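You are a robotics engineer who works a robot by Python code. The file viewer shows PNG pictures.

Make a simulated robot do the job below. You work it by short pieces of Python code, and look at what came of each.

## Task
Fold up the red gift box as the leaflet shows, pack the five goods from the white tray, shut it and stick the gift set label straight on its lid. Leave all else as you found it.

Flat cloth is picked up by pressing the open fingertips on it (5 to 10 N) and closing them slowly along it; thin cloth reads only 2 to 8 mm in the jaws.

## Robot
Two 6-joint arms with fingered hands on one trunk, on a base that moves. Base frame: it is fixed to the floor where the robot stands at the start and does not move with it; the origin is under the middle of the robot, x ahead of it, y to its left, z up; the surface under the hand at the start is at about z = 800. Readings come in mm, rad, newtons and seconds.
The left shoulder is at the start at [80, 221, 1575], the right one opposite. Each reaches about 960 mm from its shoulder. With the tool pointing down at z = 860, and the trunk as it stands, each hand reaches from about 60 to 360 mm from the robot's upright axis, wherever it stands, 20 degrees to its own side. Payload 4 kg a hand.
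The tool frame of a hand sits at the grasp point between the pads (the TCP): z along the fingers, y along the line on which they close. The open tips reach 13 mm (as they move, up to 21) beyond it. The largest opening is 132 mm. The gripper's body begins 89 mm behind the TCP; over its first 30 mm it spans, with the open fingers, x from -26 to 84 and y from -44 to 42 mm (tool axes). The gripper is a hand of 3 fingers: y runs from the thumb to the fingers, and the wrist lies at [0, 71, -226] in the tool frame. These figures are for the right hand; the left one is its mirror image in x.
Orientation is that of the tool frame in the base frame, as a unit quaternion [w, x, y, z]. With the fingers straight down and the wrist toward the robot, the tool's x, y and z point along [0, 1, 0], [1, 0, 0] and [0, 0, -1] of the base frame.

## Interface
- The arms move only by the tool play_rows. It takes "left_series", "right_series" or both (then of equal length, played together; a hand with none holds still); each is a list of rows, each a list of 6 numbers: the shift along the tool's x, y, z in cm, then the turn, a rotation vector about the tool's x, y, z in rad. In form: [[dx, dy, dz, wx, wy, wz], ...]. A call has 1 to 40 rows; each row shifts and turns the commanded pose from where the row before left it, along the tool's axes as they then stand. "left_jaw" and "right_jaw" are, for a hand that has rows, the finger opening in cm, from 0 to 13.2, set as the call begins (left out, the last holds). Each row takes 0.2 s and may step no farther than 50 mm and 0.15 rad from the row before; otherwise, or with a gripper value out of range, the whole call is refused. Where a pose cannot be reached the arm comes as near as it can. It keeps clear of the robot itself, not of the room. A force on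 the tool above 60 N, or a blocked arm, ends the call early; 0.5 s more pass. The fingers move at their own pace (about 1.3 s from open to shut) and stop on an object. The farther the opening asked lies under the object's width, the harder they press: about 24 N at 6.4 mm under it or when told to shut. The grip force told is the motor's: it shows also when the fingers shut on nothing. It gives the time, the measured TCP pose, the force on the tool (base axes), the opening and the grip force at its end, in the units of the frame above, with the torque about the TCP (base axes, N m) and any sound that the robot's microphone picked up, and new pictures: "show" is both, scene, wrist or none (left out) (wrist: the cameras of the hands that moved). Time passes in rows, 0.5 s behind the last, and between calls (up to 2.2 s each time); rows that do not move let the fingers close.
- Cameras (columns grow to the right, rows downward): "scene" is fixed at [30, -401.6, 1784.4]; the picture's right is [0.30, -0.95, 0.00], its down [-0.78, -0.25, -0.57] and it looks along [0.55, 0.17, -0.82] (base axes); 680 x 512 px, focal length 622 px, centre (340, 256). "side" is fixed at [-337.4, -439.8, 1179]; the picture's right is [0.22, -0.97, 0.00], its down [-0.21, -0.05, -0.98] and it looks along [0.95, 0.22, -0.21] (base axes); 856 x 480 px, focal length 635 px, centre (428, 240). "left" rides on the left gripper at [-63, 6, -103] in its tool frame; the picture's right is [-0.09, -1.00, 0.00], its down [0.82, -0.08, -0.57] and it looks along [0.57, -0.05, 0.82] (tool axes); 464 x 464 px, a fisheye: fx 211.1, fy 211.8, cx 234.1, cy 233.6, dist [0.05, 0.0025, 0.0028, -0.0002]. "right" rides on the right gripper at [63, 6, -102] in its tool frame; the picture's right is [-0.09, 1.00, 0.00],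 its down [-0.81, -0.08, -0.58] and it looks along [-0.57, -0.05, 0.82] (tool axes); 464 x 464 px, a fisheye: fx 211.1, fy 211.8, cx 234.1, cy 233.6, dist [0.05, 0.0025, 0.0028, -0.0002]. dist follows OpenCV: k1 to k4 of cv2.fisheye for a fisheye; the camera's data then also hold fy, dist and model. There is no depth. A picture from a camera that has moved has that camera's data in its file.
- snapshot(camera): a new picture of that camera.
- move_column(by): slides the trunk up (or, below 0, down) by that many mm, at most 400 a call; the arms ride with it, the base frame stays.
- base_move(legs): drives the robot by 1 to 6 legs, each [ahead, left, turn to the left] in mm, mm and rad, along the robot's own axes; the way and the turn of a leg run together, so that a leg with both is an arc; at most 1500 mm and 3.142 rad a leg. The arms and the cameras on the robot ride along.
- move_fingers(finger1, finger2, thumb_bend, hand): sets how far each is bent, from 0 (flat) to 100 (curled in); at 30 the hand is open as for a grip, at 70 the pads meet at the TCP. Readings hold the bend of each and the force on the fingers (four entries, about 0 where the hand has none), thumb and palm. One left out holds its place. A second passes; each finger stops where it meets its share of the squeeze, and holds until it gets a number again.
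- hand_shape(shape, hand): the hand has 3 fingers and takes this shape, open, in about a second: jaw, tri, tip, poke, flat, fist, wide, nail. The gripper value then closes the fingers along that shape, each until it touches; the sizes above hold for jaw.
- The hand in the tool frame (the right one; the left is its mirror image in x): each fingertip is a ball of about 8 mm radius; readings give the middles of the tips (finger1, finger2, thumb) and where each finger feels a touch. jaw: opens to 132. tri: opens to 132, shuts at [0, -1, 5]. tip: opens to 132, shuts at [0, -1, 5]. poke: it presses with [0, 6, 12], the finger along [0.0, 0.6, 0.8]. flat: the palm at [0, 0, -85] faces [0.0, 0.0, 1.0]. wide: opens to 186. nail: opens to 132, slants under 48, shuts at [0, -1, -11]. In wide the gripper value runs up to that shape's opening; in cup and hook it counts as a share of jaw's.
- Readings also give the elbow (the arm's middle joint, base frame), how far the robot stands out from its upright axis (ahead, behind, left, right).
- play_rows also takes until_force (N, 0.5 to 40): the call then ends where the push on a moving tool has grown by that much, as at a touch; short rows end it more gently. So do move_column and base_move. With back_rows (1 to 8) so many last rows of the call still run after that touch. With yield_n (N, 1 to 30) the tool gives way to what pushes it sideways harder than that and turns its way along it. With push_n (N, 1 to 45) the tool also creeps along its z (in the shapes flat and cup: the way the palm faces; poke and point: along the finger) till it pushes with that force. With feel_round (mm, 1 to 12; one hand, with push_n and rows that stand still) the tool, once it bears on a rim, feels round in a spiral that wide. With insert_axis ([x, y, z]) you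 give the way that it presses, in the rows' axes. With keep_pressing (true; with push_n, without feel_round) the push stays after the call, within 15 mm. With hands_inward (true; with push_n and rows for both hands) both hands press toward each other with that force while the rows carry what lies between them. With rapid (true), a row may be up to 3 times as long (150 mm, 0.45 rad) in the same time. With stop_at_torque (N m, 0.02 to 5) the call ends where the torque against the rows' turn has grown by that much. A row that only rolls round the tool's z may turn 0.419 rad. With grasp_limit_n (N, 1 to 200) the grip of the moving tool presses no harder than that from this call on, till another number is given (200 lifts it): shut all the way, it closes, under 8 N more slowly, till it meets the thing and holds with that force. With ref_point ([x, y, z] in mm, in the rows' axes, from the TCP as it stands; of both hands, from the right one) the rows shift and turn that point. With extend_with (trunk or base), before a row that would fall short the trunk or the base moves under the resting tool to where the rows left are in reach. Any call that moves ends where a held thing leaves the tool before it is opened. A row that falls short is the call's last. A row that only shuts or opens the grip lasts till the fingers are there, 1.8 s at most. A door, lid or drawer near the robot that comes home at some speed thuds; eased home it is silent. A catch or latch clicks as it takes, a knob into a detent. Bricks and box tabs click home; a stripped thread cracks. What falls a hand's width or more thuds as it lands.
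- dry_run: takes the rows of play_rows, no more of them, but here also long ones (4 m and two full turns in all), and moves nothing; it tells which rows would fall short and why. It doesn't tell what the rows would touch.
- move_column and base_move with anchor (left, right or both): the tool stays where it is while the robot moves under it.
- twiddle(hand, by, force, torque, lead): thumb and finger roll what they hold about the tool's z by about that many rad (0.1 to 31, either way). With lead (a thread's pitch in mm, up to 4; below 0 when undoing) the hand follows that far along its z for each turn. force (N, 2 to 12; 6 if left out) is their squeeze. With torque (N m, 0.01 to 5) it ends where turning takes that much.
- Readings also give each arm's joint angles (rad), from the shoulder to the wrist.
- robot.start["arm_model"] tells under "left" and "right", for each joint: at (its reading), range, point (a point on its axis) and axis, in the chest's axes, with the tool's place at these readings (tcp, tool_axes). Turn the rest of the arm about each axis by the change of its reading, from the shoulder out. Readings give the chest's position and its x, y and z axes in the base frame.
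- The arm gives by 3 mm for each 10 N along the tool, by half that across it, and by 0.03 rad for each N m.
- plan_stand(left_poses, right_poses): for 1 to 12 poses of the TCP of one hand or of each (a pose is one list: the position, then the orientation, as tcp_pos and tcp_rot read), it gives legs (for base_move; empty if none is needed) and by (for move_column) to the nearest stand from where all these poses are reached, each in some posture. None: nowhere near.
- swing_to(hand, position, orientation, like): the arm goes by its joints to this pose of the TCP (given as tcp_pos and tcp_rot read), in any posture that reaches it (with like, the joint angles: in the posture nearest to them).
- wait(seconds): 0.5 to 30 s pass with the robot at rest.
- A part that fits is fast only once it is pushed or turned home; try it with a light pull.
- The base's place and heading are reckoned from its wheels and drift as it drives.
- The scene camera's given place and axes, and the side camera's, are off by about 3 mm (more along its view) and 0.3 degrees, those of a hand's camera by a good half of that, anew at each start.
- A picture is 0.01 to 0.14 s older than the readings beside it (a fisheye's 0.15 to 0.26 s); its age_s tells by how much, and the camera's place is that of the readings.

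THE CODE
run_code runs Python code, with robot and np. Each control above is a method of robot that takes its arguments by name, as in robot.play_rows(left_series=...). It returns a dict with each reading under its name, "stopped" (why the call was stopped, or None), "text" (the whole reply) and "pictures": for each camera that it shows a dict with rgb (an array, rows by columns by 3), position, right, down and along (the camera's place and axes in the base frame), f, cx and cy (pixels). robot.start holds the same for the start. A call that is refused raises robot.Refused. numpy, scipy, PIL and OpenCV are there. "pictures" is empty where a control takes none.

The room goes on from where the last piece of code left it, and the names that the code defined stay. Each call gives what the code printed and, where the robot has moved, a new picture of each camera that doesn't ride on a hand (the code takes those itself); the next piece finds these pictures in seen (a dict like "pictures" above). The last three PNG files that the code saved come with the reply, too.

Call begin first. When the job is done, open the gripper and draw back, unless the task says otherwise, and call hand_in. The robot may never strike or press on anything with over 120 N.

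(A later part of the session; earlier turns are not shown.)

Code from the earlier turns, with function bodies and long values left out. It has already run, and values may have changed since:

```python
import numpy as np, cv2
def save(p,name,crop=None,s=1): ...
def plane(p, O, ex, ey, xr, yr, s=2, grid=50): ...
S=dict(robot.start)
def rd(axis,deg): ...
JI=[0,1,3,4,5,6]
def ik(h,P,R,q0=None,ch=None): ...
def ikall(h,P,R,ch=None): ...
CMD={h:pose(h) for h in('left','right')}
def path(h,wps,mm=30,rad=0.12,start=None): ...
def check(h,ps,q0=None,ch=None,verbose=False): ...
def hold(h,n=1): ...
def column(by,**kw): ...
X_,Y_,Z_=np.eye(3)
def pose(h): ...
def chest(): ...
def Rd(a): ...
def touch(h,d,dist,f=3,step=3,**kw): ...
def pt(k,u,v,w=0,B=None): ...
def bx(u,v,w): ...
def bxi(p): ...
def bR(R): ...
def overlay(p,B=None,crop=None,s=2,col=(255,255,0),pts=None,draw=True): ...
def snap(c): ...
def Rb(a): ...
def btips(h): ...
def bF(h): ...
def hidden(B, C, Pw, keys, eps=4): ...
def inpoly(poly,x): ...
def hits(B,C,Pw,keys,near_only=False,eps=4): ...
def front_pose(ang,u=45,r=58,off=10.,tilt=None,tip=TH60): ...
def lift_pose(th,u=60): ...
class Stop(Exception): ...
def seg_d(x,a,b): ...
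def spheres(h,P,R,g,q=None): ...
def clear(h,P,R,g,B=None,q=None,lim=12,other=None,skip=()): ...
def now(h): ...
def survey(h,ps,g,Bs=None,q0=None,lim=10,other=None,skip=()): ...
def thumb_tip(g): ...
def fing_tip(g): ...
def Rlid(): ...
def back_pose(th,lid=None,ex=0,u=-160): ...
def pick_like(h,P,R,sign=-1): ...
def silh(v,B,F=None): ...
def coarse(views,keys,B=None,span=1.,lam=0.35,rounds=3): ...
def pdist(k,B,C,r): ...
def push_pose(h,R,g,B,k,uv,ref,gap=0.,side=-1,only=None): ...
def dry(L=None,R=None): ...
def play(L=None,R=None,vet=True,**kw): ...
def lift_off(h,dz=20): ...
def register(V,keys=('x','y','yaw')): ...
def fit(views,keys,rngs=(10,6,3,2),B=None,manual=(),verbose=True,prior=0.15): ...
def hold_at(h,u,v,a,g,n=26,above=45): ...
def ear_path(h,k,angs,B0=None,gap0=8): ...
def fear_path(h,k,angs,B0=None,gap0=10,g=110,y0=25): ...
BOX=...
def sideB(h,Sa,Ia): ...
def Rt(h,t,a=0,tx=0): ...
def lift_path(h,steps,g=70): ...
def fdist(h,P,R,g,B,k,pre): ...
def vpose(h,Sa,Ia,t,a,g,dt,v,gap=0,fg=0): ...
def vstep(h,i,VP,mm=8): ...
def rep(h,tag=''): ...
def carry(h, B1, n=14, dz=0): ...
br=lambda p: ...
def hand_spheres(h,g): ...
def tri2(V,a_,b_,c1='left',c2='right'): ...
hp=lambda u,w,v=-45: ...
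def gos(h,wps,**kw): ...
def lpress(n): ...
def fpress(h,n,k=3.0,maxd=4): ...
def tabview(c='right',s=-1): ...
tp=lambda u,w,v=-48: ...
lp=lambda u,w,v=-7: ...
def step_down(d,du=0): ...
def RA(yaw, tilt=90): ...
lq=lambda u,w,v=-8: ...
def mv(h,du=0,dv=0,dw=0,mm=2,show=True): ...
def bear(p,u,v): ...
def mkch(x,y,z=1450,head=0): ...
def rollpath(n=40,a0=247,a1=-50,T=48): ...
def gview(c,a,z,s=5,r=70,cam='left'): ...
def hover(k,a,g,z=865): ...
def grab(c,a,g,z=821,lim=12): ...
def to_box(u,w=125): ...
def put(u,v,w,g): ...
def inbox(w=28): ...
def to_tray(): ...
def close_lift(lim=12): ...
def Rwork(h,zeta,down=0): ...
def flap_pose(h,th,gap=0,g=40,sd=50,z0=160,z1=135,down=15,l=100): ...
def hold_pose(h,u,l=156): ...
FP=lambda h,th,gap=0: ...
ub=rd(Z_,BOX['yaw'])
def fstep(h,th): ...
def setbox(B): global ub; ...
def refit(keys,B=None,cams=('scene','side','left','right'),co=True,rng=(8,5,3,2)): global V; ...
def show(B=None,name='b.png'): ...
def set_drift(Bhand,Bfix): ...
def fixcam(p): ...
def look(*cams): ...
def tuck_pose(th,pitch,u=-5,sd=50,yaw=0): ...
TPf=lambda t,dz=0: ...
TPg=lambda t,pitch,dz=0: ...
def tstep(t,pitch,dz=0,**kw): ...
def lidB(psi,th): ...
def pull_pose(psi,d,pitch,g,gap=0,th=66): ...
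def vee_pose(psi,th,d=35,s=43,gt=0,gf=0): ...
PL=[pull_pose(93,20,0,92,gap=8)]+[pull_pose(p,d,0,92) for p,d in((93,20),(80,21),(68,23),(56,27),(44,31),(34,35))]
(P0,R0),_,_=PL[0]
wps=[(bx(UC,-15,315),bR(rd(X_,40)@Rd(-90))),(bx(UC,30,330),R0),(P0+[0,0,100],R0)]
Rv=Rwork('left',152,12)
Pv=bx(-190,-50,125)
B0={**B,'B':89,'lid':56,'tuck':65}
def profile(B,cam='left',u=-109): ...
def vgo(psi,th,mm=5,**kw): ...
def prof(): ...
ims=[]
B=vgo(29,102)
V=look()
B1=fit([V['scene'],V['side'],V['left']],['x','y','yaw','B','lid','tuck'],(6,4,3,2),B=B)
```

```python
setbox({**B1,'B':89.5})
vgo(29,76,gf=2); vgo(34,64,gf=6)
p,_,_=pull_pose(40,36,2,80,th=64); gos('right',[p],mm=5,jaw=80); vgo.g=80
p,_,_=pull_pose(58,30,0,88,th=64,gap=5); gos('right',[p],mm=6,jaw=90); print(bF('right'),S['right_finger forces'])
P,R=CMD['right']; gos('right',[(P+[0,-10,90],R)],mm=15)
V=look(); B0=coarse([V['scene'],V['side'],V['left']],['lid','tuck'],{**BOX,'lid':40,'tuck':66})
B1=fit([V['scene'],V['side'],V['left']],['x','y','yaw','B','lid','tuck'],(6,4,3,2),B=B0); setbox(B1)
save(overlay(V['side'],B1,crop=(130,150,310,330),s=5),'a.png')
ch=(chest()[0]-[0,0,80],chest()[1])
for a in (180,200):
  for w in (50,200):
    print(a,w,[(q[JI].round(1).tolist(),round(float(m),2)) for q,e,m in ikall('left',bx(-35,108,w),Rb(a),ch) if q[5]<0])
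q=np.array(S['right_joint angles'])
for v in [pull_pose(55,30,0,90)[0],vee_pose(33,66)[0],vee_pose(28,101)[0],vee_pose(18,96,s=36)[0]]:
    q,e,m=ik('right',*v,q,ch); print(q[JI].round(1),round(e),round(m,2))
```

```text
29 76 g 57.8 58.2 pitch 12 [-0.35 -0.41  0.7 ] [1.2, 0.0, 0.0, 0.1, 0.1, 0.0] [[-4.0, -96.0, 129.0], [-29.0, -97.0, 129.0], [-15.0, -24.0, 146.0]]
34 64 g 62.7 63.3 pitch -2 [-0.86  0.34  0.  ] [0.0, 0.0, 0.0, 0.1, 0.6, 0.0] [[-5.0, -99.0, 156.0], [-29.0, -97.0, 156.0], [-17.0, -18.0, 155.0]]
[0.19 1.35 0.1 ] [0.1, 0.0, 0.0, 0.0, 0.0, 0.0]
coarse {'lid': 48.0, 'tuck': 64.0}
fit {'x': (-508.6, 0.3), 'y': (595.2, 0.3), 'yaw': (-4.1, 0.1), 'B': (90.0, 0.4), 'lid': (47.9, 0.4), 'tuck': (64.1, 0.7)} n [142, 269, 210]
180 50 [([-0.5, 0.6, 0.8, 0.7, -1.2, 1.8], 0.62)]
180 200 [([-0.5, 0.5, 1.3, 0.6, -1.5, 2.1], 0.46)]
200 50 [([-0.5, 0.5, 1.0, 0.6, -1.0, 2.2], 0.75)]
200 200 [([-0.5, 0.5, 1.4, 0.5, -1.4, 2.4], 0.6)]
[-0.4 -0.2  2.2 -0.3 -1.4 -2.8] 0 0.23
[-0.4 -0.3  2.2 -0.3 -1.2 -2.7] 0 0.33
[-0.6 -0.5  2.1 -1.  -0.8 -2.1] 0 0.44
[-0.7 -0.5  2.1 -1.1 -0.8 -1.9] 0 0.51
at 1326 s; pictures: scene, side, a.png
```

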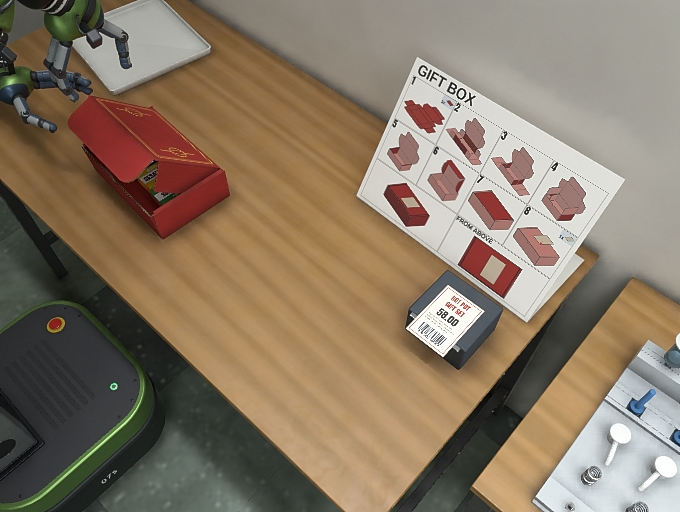

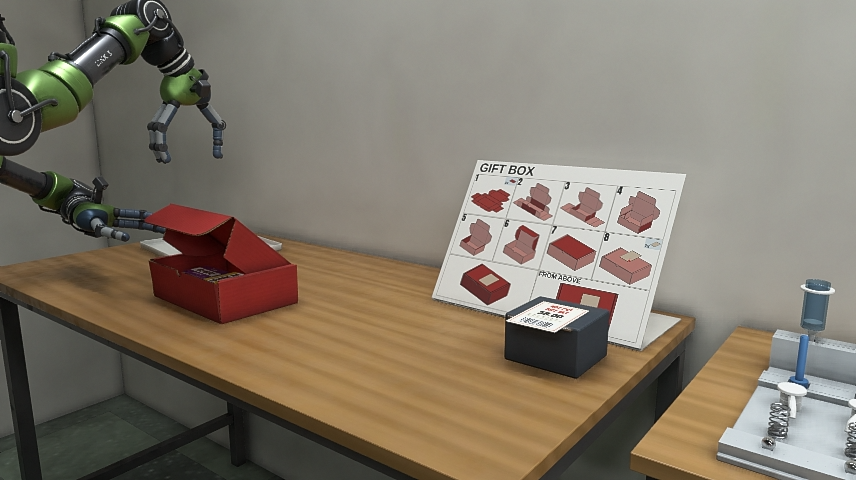

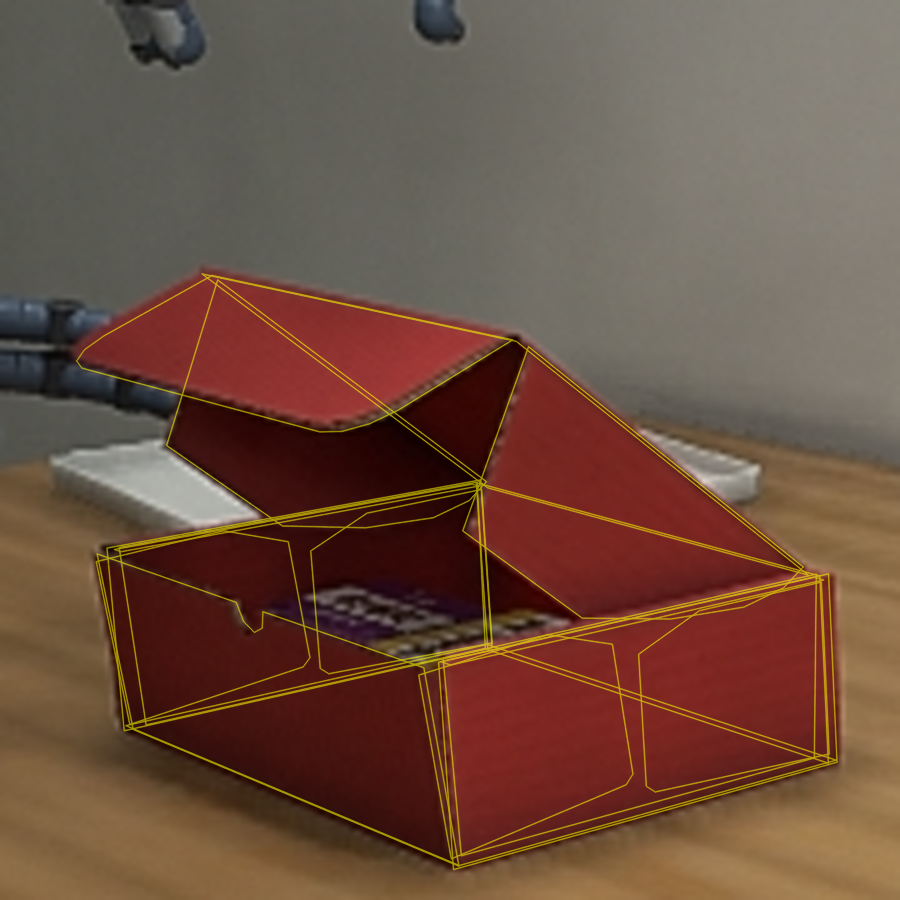

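```python
P,R=CMD['right']; gos('right',[(P+[0,-10,45],R)],mm=15)
wl=[(bx(-230,-20,230),CMD['left'][1]),(bx(-250,50,270),Rb(195))]
ps=path('left',wl,30,0.12); print(check('left',ps),[c for c in (clear('left',P,R,110,None,None,30,now('right')) for P,R in ps) if c])
gos('left',wl,jaw=20)
column(-80)
print(bxi(pose('left')[0]),bxi(pose('right')[0]))
wl=[(bx(-170,125,170),Rb(185)),(bx(-35,128,150),Rb(180)),(bx(-35,118,50),Rb(180))]
survey('left',path('left',wl,50,0.3),20,lim=25,other=now('right'))
```

```text
{'err': np.float64(13.8), 'margin': np.float64(0.0), 'jump': np.float64(0.15), 'q': array([-0.11,  0.21,  0.  ,  1.8 ,  0.67, -1.73,  2.08])} []
Traceback (most recent call last):
  File "code210", line 4, in <module>
    gos('left',wl,jaw=20)
    ~~~^^^^^^^^^^^^^^^^^^
  File "code118", line 4, in gos
    try: return go(h,wps,**kw)
                ~~^^^^^^^^^^^^
  File "code6", line 61, in go
    if (c['err']>3 or c['jump']>0.8) and not force: raise RuntimeError(('bad path',c))
                                                    ^^^^^^^^^^^^^^^^^^^^^^^^^^^^^^^^^^
RuntimeError: ('bad path', {'err': np.float64(13.8), 'margin': np.float64(0.0), 'jump': np.float64(0.15), 'q': array([-0.11,  0.21,  0.  ,  1.8 ,  0.67, -1.73,  2.08])})
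at 1328 s; pictures: scene, side
```

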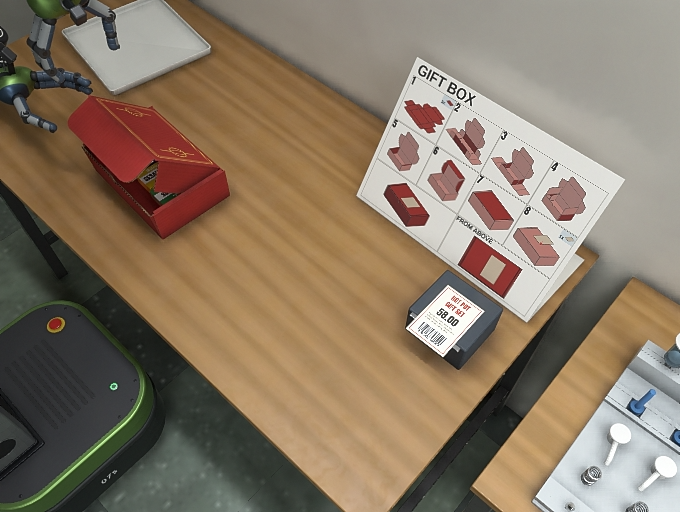

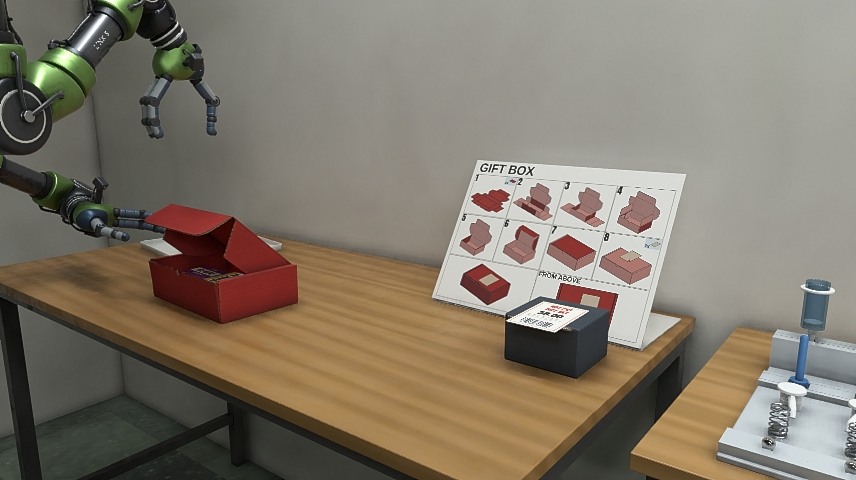

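```python
wl=[(bx(-205,0,200),Rwork('left',140,25)),(bx(-230,70,260),Rb(195))]
ps=path('left',wl,30,0.12); c=check('left',ps); print(c,[c for c in (clear('left',P,R,110,None,None,25,now('right')) for P,R in ps) if c])
assert c['err']<1
gos('left',wl,jaw=20)
column(-80)
print(bxi(pose('left')[0]),bxi(pose('right')[0]))
wl=[(bx(-170,125,170),Rb(185)),(bx(-35,128,150),Rb(180)),(bx(-35,118,50),Rb(180))]
survey('left',path('left',wl,50,0.3),20,lim=25,other=now('right'))
```

```text
{'err': np.float64(0.0), 'margin': np.float64(0.13), 'jump': np.float64(0.16), 'q': array([-0.15,  0.26,  0.  ,  1.71,  0.65, -1.67,  2.08])} []
None [] [390.6, 539.7, 1460.5]
[-229.08   73.31  179.4 ] [-14.82 -49.45 255.1 ]
0 [-200.   99.  175.] e0 m0.37 [-0.2  0.3  1.6  0.7 -1.6  2. ] {}
1 [-170.  125.  170.] e0 m0.39 [-0.2  0.4  1.4  0.7 -1.6  2. ] {}
2 [-125.  126.  163.] e0 m0.45 [-0.3  0.5  1.3  0.7 -1.6  2. ] {}
3 [-80. 127. 157.] e0 m0.52 [-0.4  0.5  1.2  0.6 -1.5  2. ] {}
4 [-35. 128. 150.] e0 m0.59 [-0.5  0.6  1.1  0.6 -1.4  2. ] {}
5 [-35. 125. 117.] e0 m0.67 [-0.5  0.6  1.   0.6 -1.3  1.9] {}
6 [-35. 121.  83.] e0 m0.70 [-0.5  0.6  0.9  0.7 -1.3  1.9] {'fa2-B': 19.1, 'fa3-B': 18.9, 'fa2-lid': 19.1, 'fa3-lid': 19.3}
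7 [-35. 118.  50.] e0 m0.56 [-0.5  0.6  0.8  0.7 -1.2  1.8] {'fa1-B': 13.2, 'fa2-B': 12.8, 'fa3-B': 14.5, 'fa1-lid': 13.3, 'fa2-lid': 13.5, 'fa3-lid': 24.4}
at 1333 s; pictures: scene, side
```

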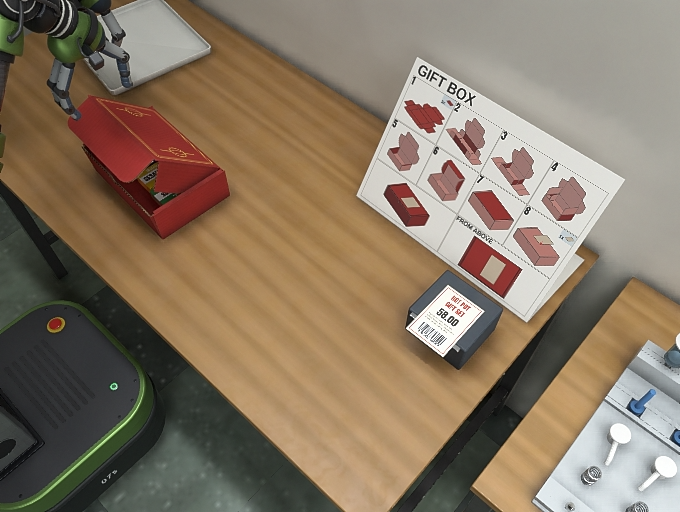

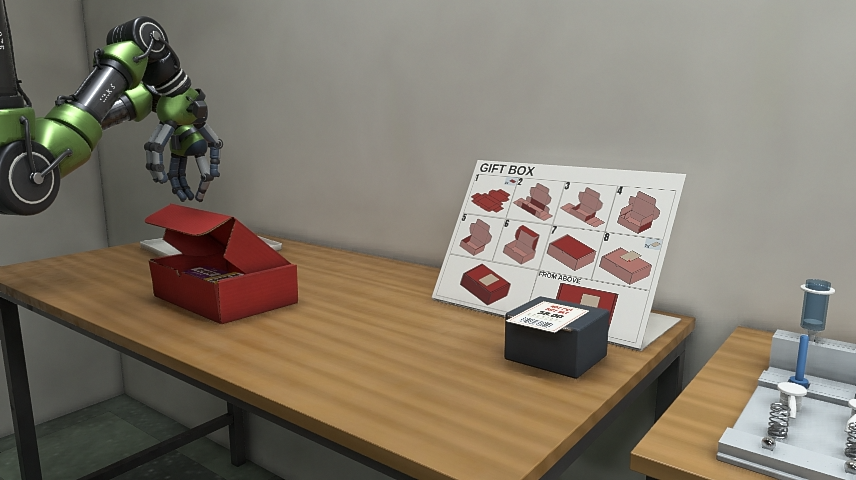

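```python
Rs=bR(rd(X_,-6)@Rd(188))
def stop_pose(gap,u=-25,w=27):
    return push_pose('left',Rs,20,BOX,'B',(u,81+w),np.array([12,18,5.]),gap,side=-1,only=('fa','fb','t1','t2'))
P,R=stop_pose(8); print(bxi(P),check('left',[(P+[0,0,110],R),(P,R)]),clear('left',*stop_pose(0),20,lim=10,other=now('right')))
gos('left',[wl[0],(P+ub@np.array([0,8,115.]),R)],mm=25)
gos('left',[(P,R)],mm=15); play(L=hold('left',2))
r=touch('left',-ub[:,1],14,0.8,step=1.5); rep('left'); print(bxi(pose('left')[0]),bxi(stop_pose(0)[0]),S.get('left_touch'))
V=look(); B1=fit([V['scene'],V['side'],V['right']],['x','y','yaw','B','lid','tuck'],(6,4,3,2)); show(B1)
```

```text
[ -8.85 116.49  31.97] {'err': np.float64(0.0), 'margin': np.float64(0.11), 'jump': np.float64(0.72), 'q': array([-0.51,  0.81,  0.  ,  0.34,  0.77, -0.96,  1.8 ])} {'fa1-B': -0.0, 'fa2-B': 0.5, 'fa3-B': 1.5, 'fa1-lid': 2.7, 'fa2-lid': 4.0}
  >> stopped in row 10 (left hand): the force on the tool changed by as much as was asked; the commanded pose now lies on the row's line, as far along as the tool got []
 gap 20.4 F [-0.35 -0.19  0.6 ] Fo [-0.26 -0.14 -0.4 ] [0.0, 0.1, 0.0, 0.0, 0.0, 0.0] [[-30.0, 112.0, 24.0], [-27.0, 88.0, 27.0], [8.0, 106.0, 26.0]] []
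[-10.64 103.88  30.2 ] [ -8.85 108.49  31.97] [[-16.4, 28.4, 15.1], None, None]
fit {'x': (-508.6, 0.2), 'y': (593.8, 0.4), 'yaw': (-4.4, 0.1), 'B': (90.3, 0.4), 'lid': (47.2, 0.5), 'tuck': (62.6, 0.5)} n [127, 243, 151]
at 1342 s; pictures: scene, side, b.png
```

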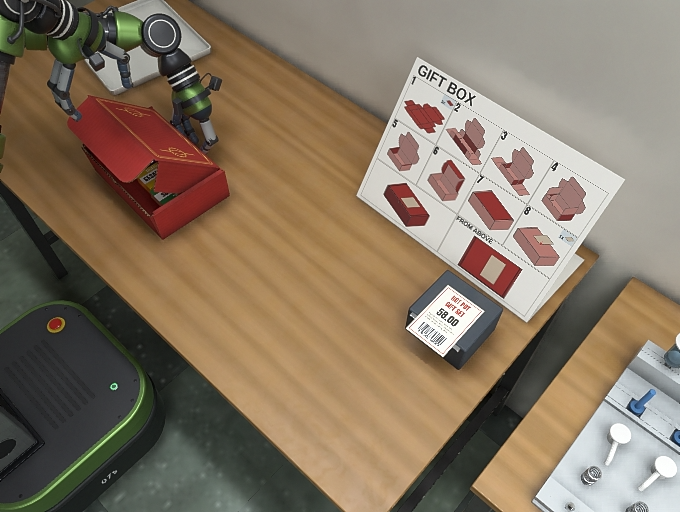

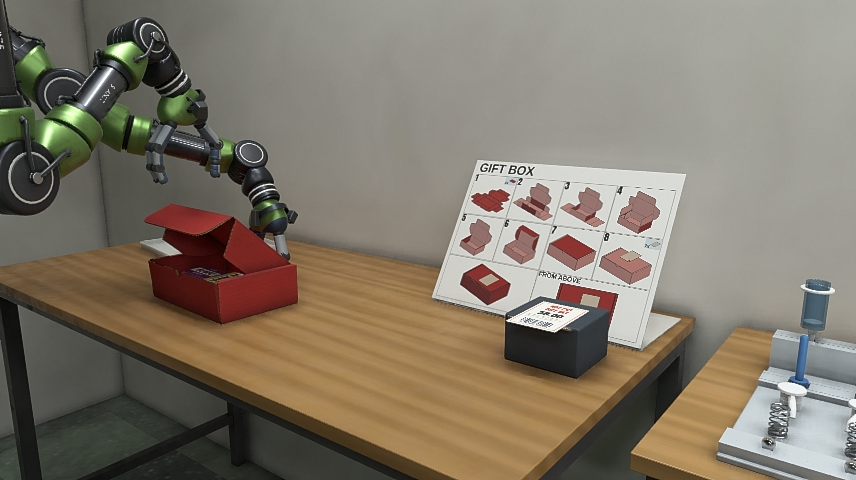

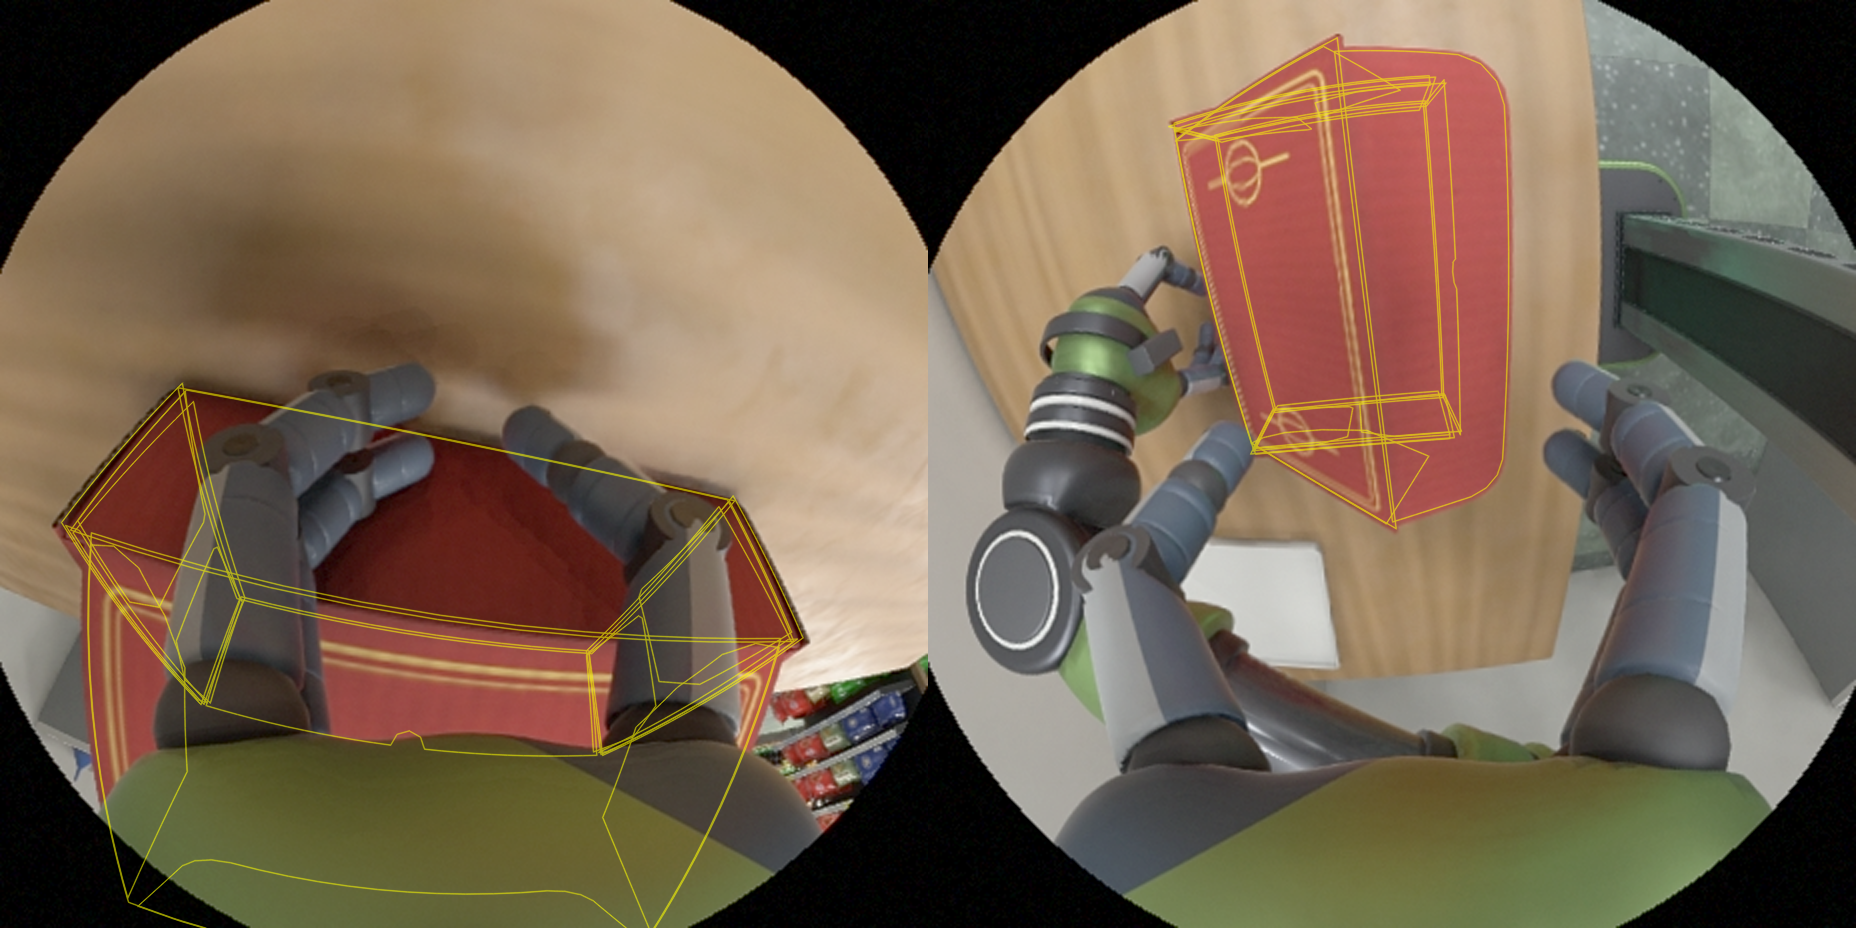

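```python
setbox({**B1,'B':90})
p,g,B,_=vee_pose(42,63,s=46,gt=4,gf=4); print(g,clear('right',*p,g,B,lim=25,other=now('left')))
gos('right',[(p[0]+[0,0,35],p[1])],jaw=g,mm=15); vgo.g=g; gos('right',[p],mm=8)
vgo(38,66,s=46); vgo(35,79,s=46); vgo(32,91,s=46); B=vgo(30,103,s=46)
print(bF('left'),S['left_finger forces'])
V=look(); B1=fit([V['scene'],V['side'],V['right'],V['left']],['x','y','yaw','B','lid','tuck'],(6,4,3,2),B=B)
print('edge',bxi(pt('tuck',0,385,-1.5,B1)),'wall',bxi(pt('F',50,-155.5,1.5,B1)))
save(overlay(V['side'],B1,crop=(130,170,310,330),s=6,draw=False),'a.png'); save(overlay(br(V['right']),B1,s=2.3),'b.png'); save(overlay(V['scene'],B1,crop=(60,90,240,250),s=6,draw=False),'c.png')
```

```text
66.68242164932883 {'t2-lid': 4.1, 'fa2-tuck': 15.5, 'fa3-tuck': 2.7, 'fb2-tuck': 15.5, 'fb3-tuck': 2.7, 'body-other': 18.3, 'clip-other': 11.8}
38 66 g 61.8 62.0 pitch 0 [-0.15 -0.99  0.2 ] [0.5, 0.5, 0.0, 0.0, 0.1, 0.1] [[-3.0, -91.0, 158.0], [-27.0, -90.0, 158.0], [-15.0, -11.0, 159.0]]
35 79 g 58.3 59.7 pitch 11 [-0.15 -0.99  0.8 ] [0.4, 1.1, 0.1, 0.0, 0.0, 0.1] [[-5.0, -90.0, 139.0], [-29.0, -91.0, 140.0], [-16.0, -15.0, 154.0]]
32 91 g 54.2 54.3 pitch 21 [-0.6  -3.73  1.5 ] [1.5, 1.9, 0.0, 0.0, 0.0, 0.0] [[-2.0, -88.0, 122.0], [-27.0, -88.0, 122.0], [-14.0, -21.0, 148.0]]
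30 103 g 49.3 50.3 pitch 30 [ 0.77 -5.84  4.8 ] [5.4, 2.1, 0.0, 0.1, 0.1, 0.1] [[-4.0, -82.0, 114.0], [-28.0, -83.0, 113.0], [-15.0, -24.0, 147.0]]
[ 0.39  3.28 -0.2 ] [0.1, 2.9, 0.1, 0.1, 0.0, 0.0]
fit {'x': (-507.4, 0.2), 'y': (595.7, 0.2), 'yaw': (-3.6, 0.1), 'B': (88.0, 0.4), 'lid': (68.1, 0.4), 'tuck': (85.1, 0.7)} n [194, 296, 39, 73]
edge [  2.24 -95.3   81.47] wall [ 52.11 -84.69  75.75]
at 1350 s; pictures: scene, side, a.png, b.png, c.png
```

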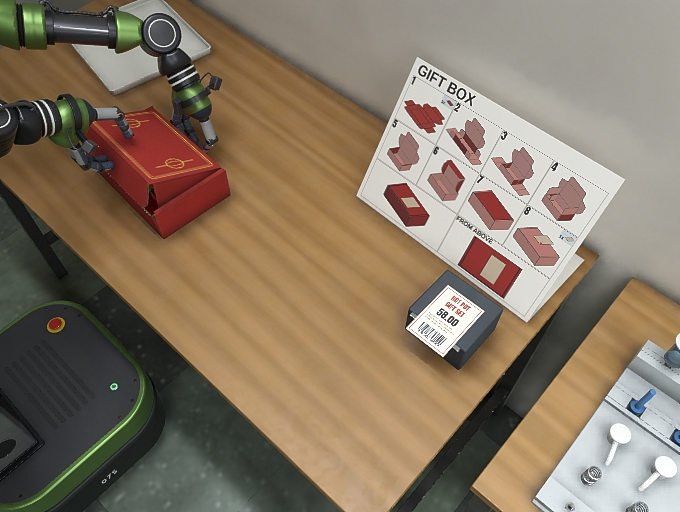

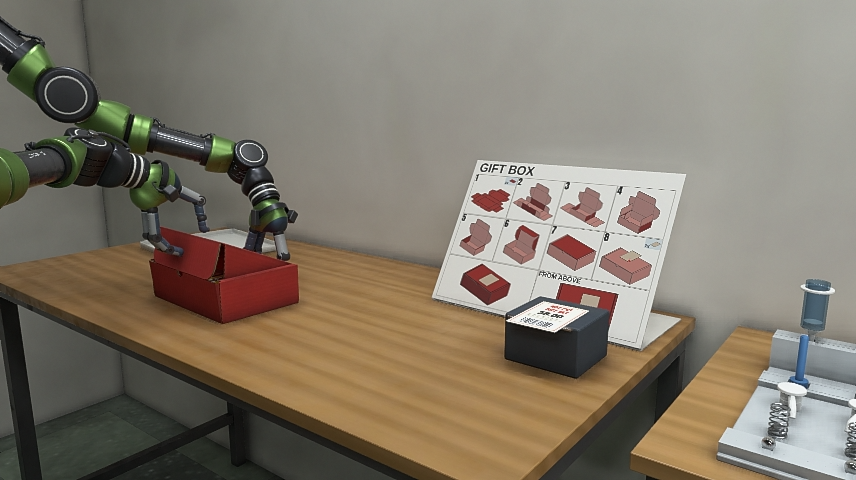

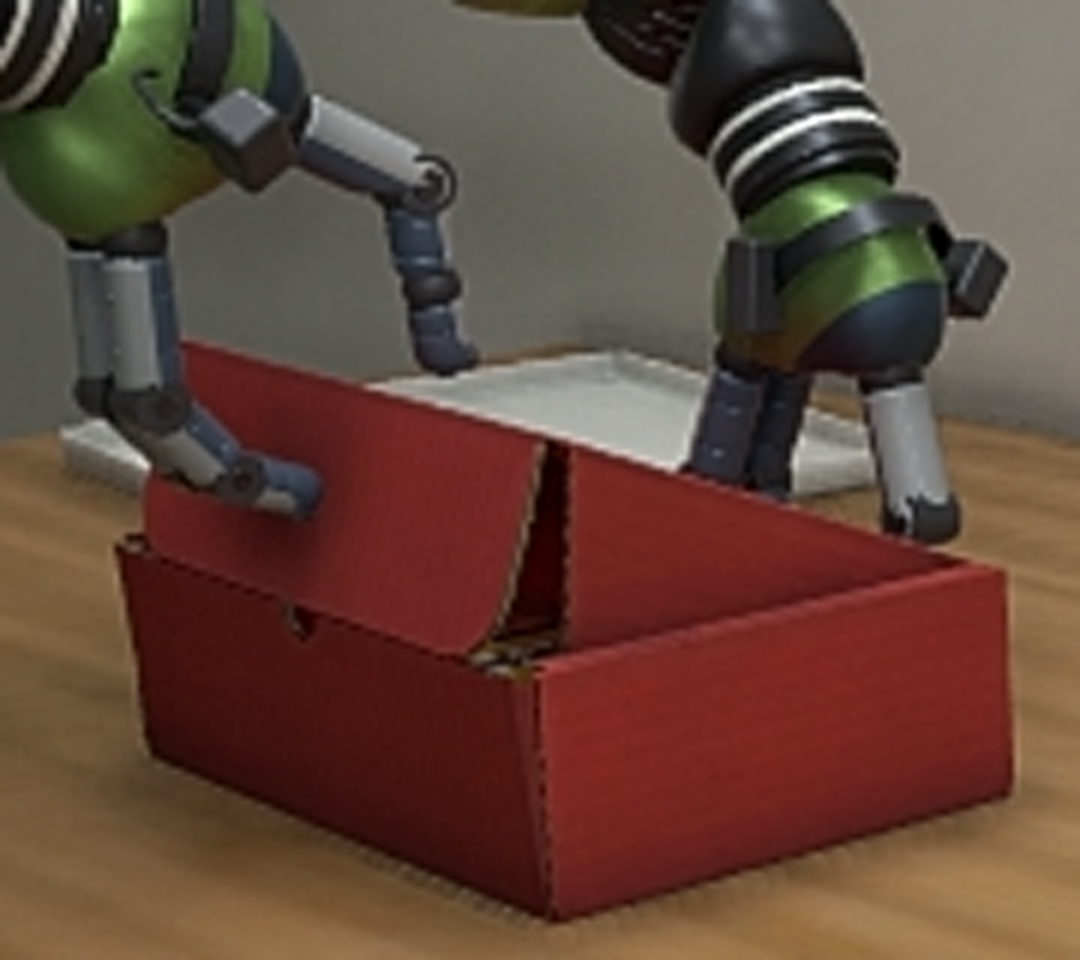

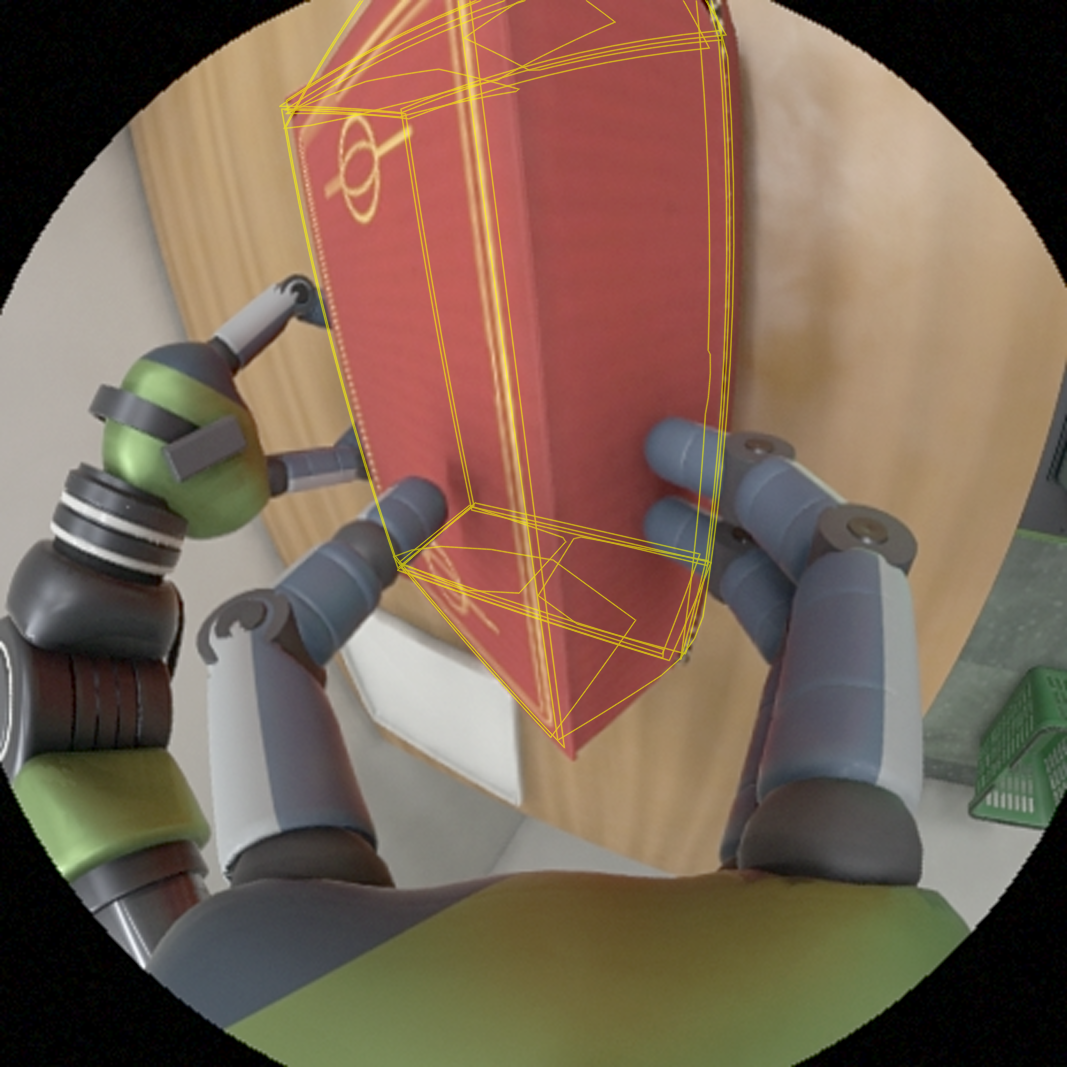

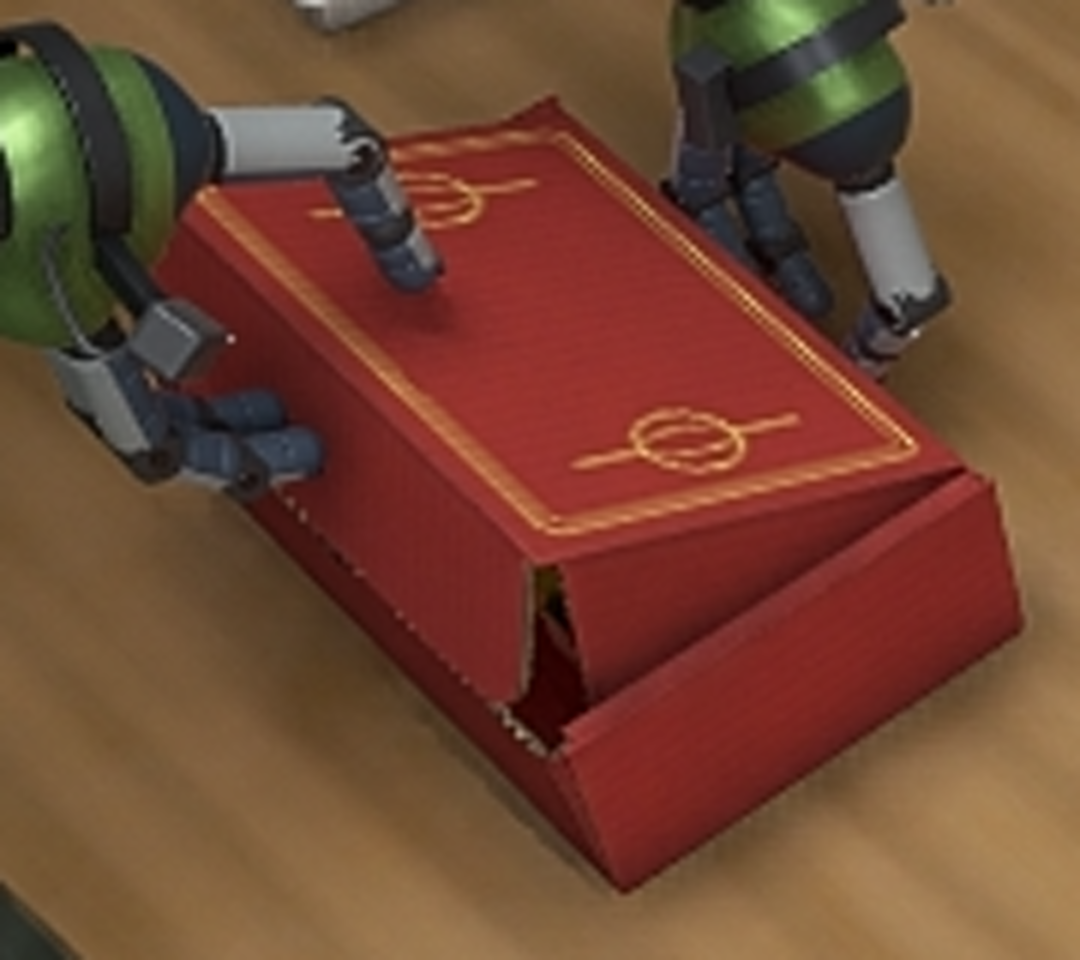

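```python
def mvr(dv,dw,mm=2):
    P,R=CMD['right']; gos('right',[(P+ub@np.array([0,dv,dw],float),R)],mm=mm)
    print(bF('right'),S['right_finger forces'],btips('right').round(0).tolist(),'L',bF('left'))
mvr(-1,5); mvr(3.5,1); mvr(3.5,0)
def views3():
    global V
    V=look(); save(overlay(V['side'],BOX,crop=(130,170,310,330),s=6,draw=False),'a.png'); save(br(V['right']),'b.png',s=2.3); save(overlay(V['scene'],BOX,crop=(60,90,240,250),s=6,draw=False),'c.png')
views3()
```

```text
[-0.36 -2.92  1.6 ] [1.9, 1.7, 0.0, 0.1, 0.0, 0.1] [[-3.0, -81.0, 117.0], [-27.0, -81.0, 118.0], [-14.0, -25.0, 151.0]] L [-0.18  2.86 -0.6 ]
[-0.5  -4.13  1.8 ] [2.4, 2.1, 0.1, 0.1, 0.0, 0.0] [[-3.0, -79.0, 117.0], [-27.0, -79.0, 118.0], [-14.0, -22.0, 151.0]] L [0.55 2.34 0.8 ]
[ 0.51 -4.73  2.4 ] [2.6, 2.6, 0.1, 0.0, 0.1, 0.0] [[-3.0, -74.0, 115.0], [-27.0, -75.0, 116.0], [-14.0, -17.0, 149.0]] L [-0.59  3.2   0.7 ]
at 1353 s; pictures: scene, side, a.png, b.png, c.png
```

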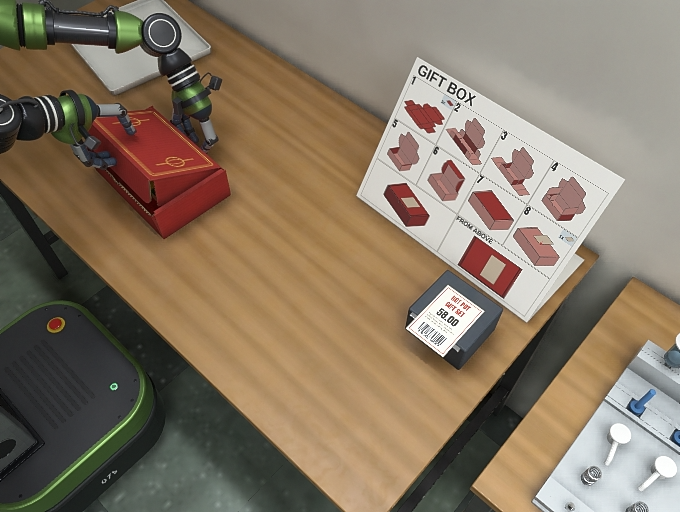

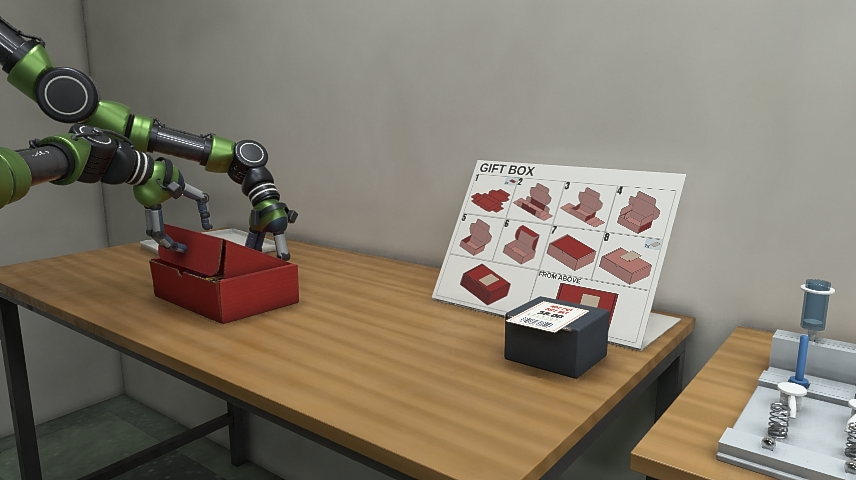

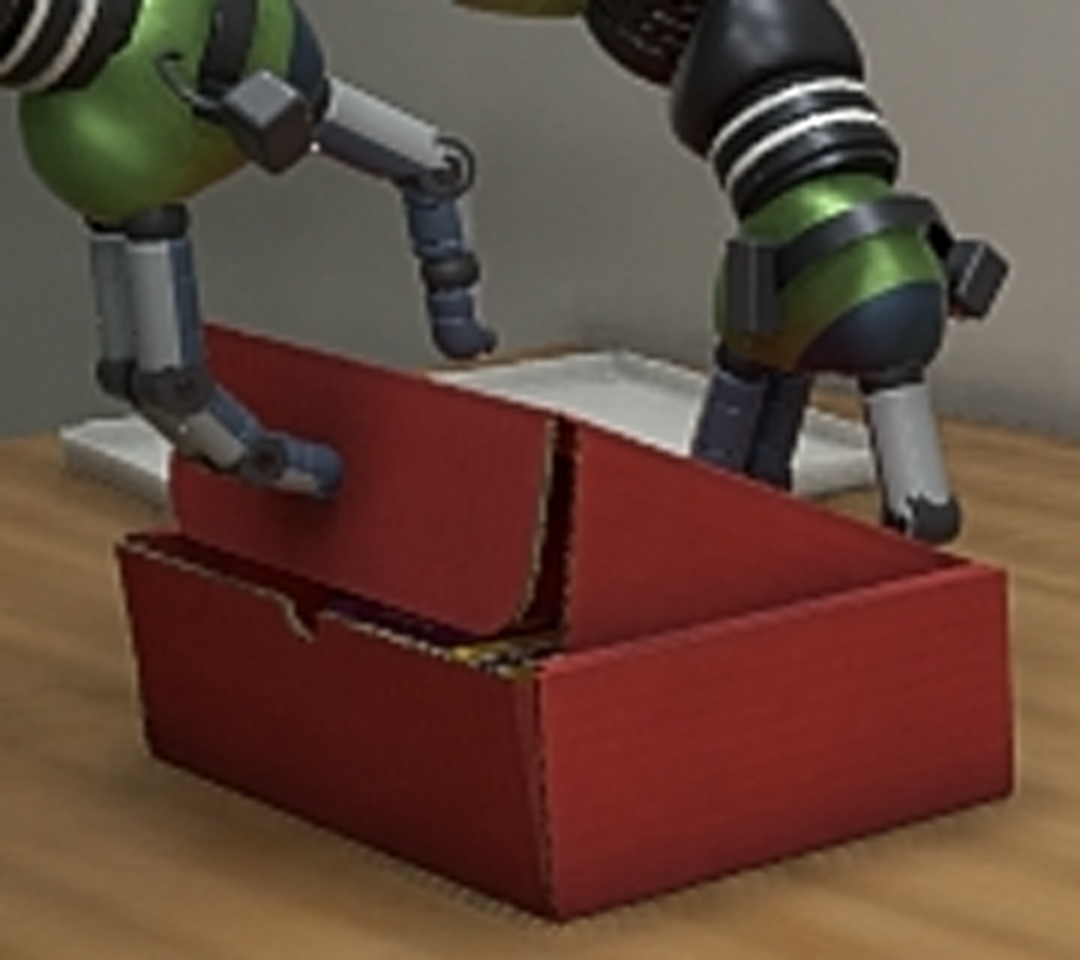

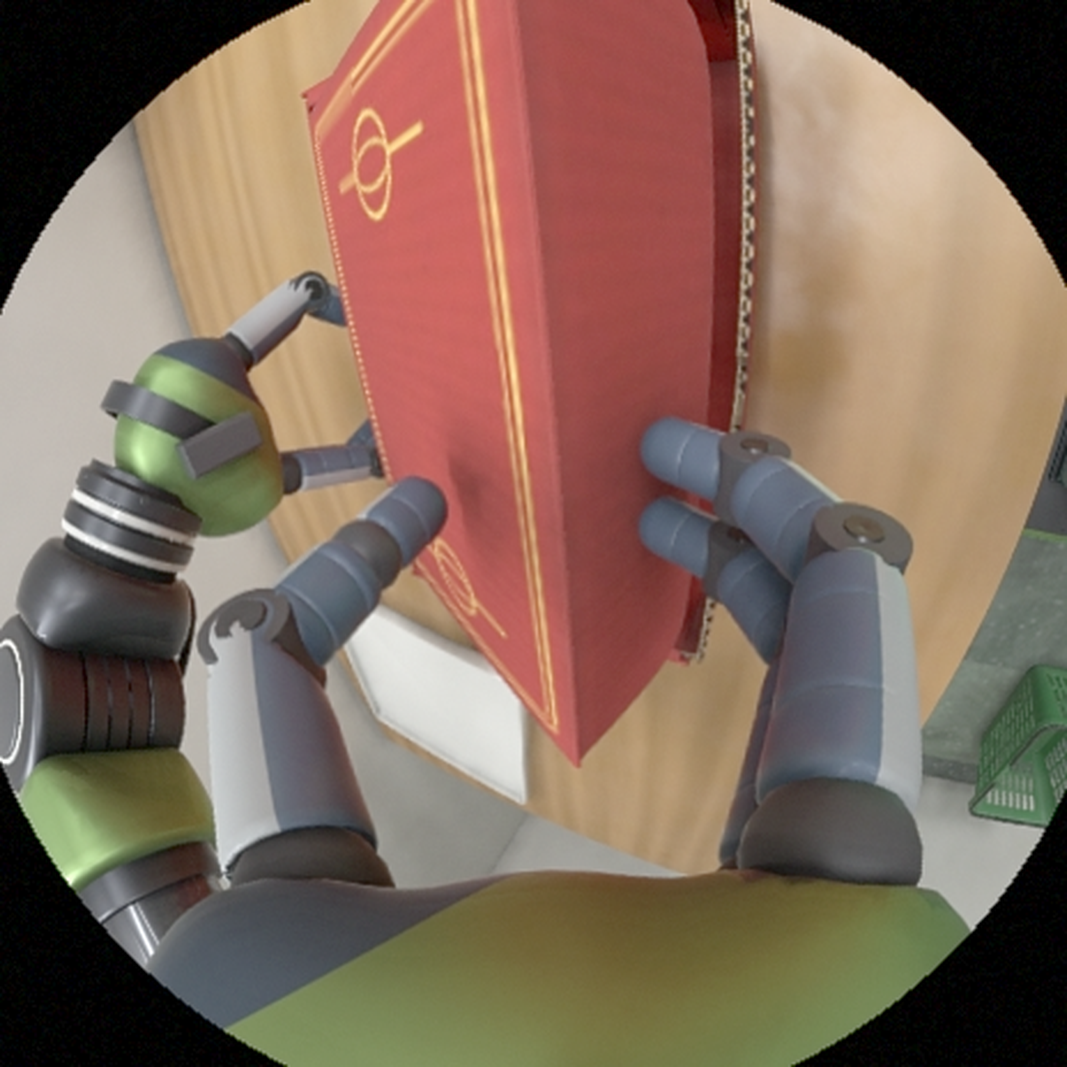

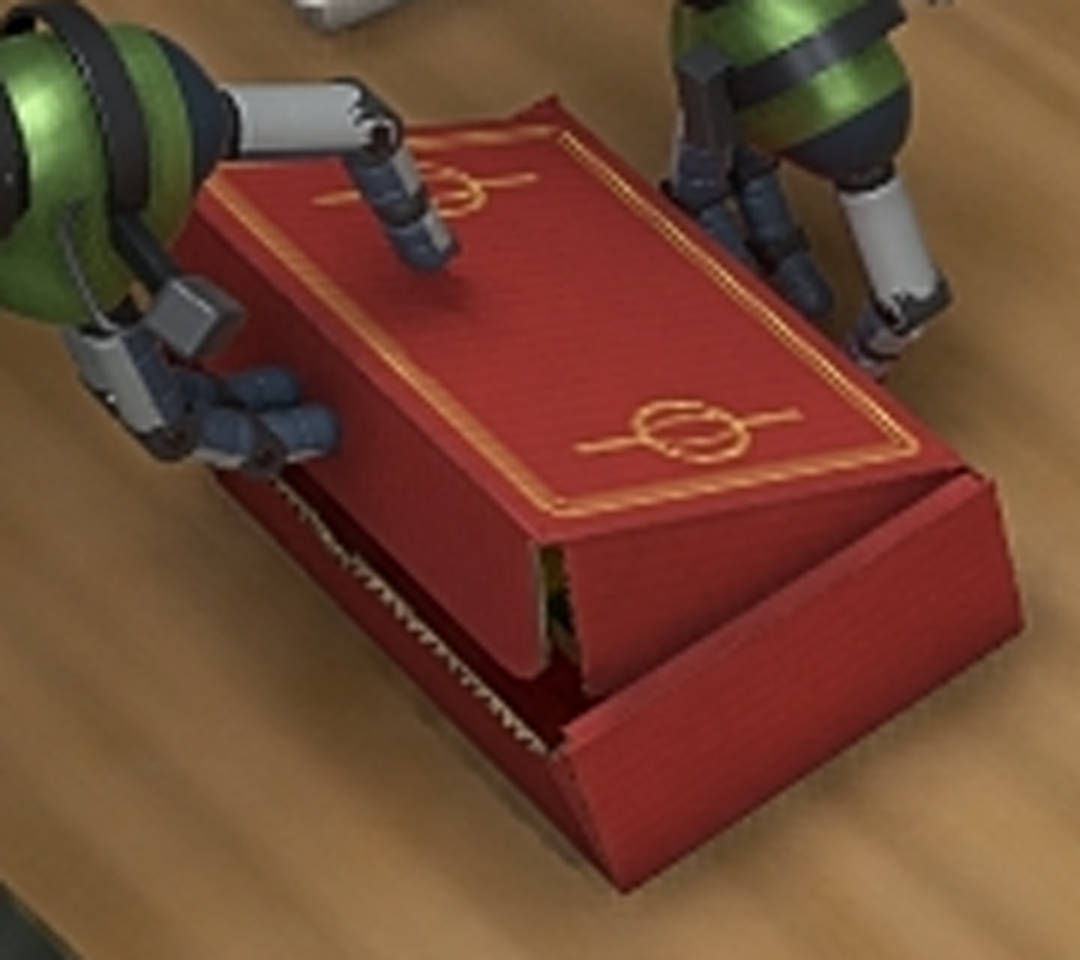

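```python
mvr(-2.5,-9,mm=3); mvr(-3.5,-9,mm=3)
views3()
```

```text
[ 0.18 -4.33  1.4 ] [1.7, 2.3, 0.0, 0.0, 0.0, 0.0] [[-3.0, -75.0, 110.0], [-27.0, -75.0, 110.0], [-14.0, -19.0, 144.0]] L [ 0.42  2.16 -0.1 ]
[-0.04 -3.09  2.  ] [1.5, 1.6, 0.0, 0.0, 0.1, 0.0] [[-2.0, -80.0, 99.0], [-27.0, -81.0, 100.0], [-14.0, -25.0, 133.0]] L [ 0.1   3.81 -0.1 ]
at 1355 s; pictures: scene, side, a.png, b.png, c.png
```

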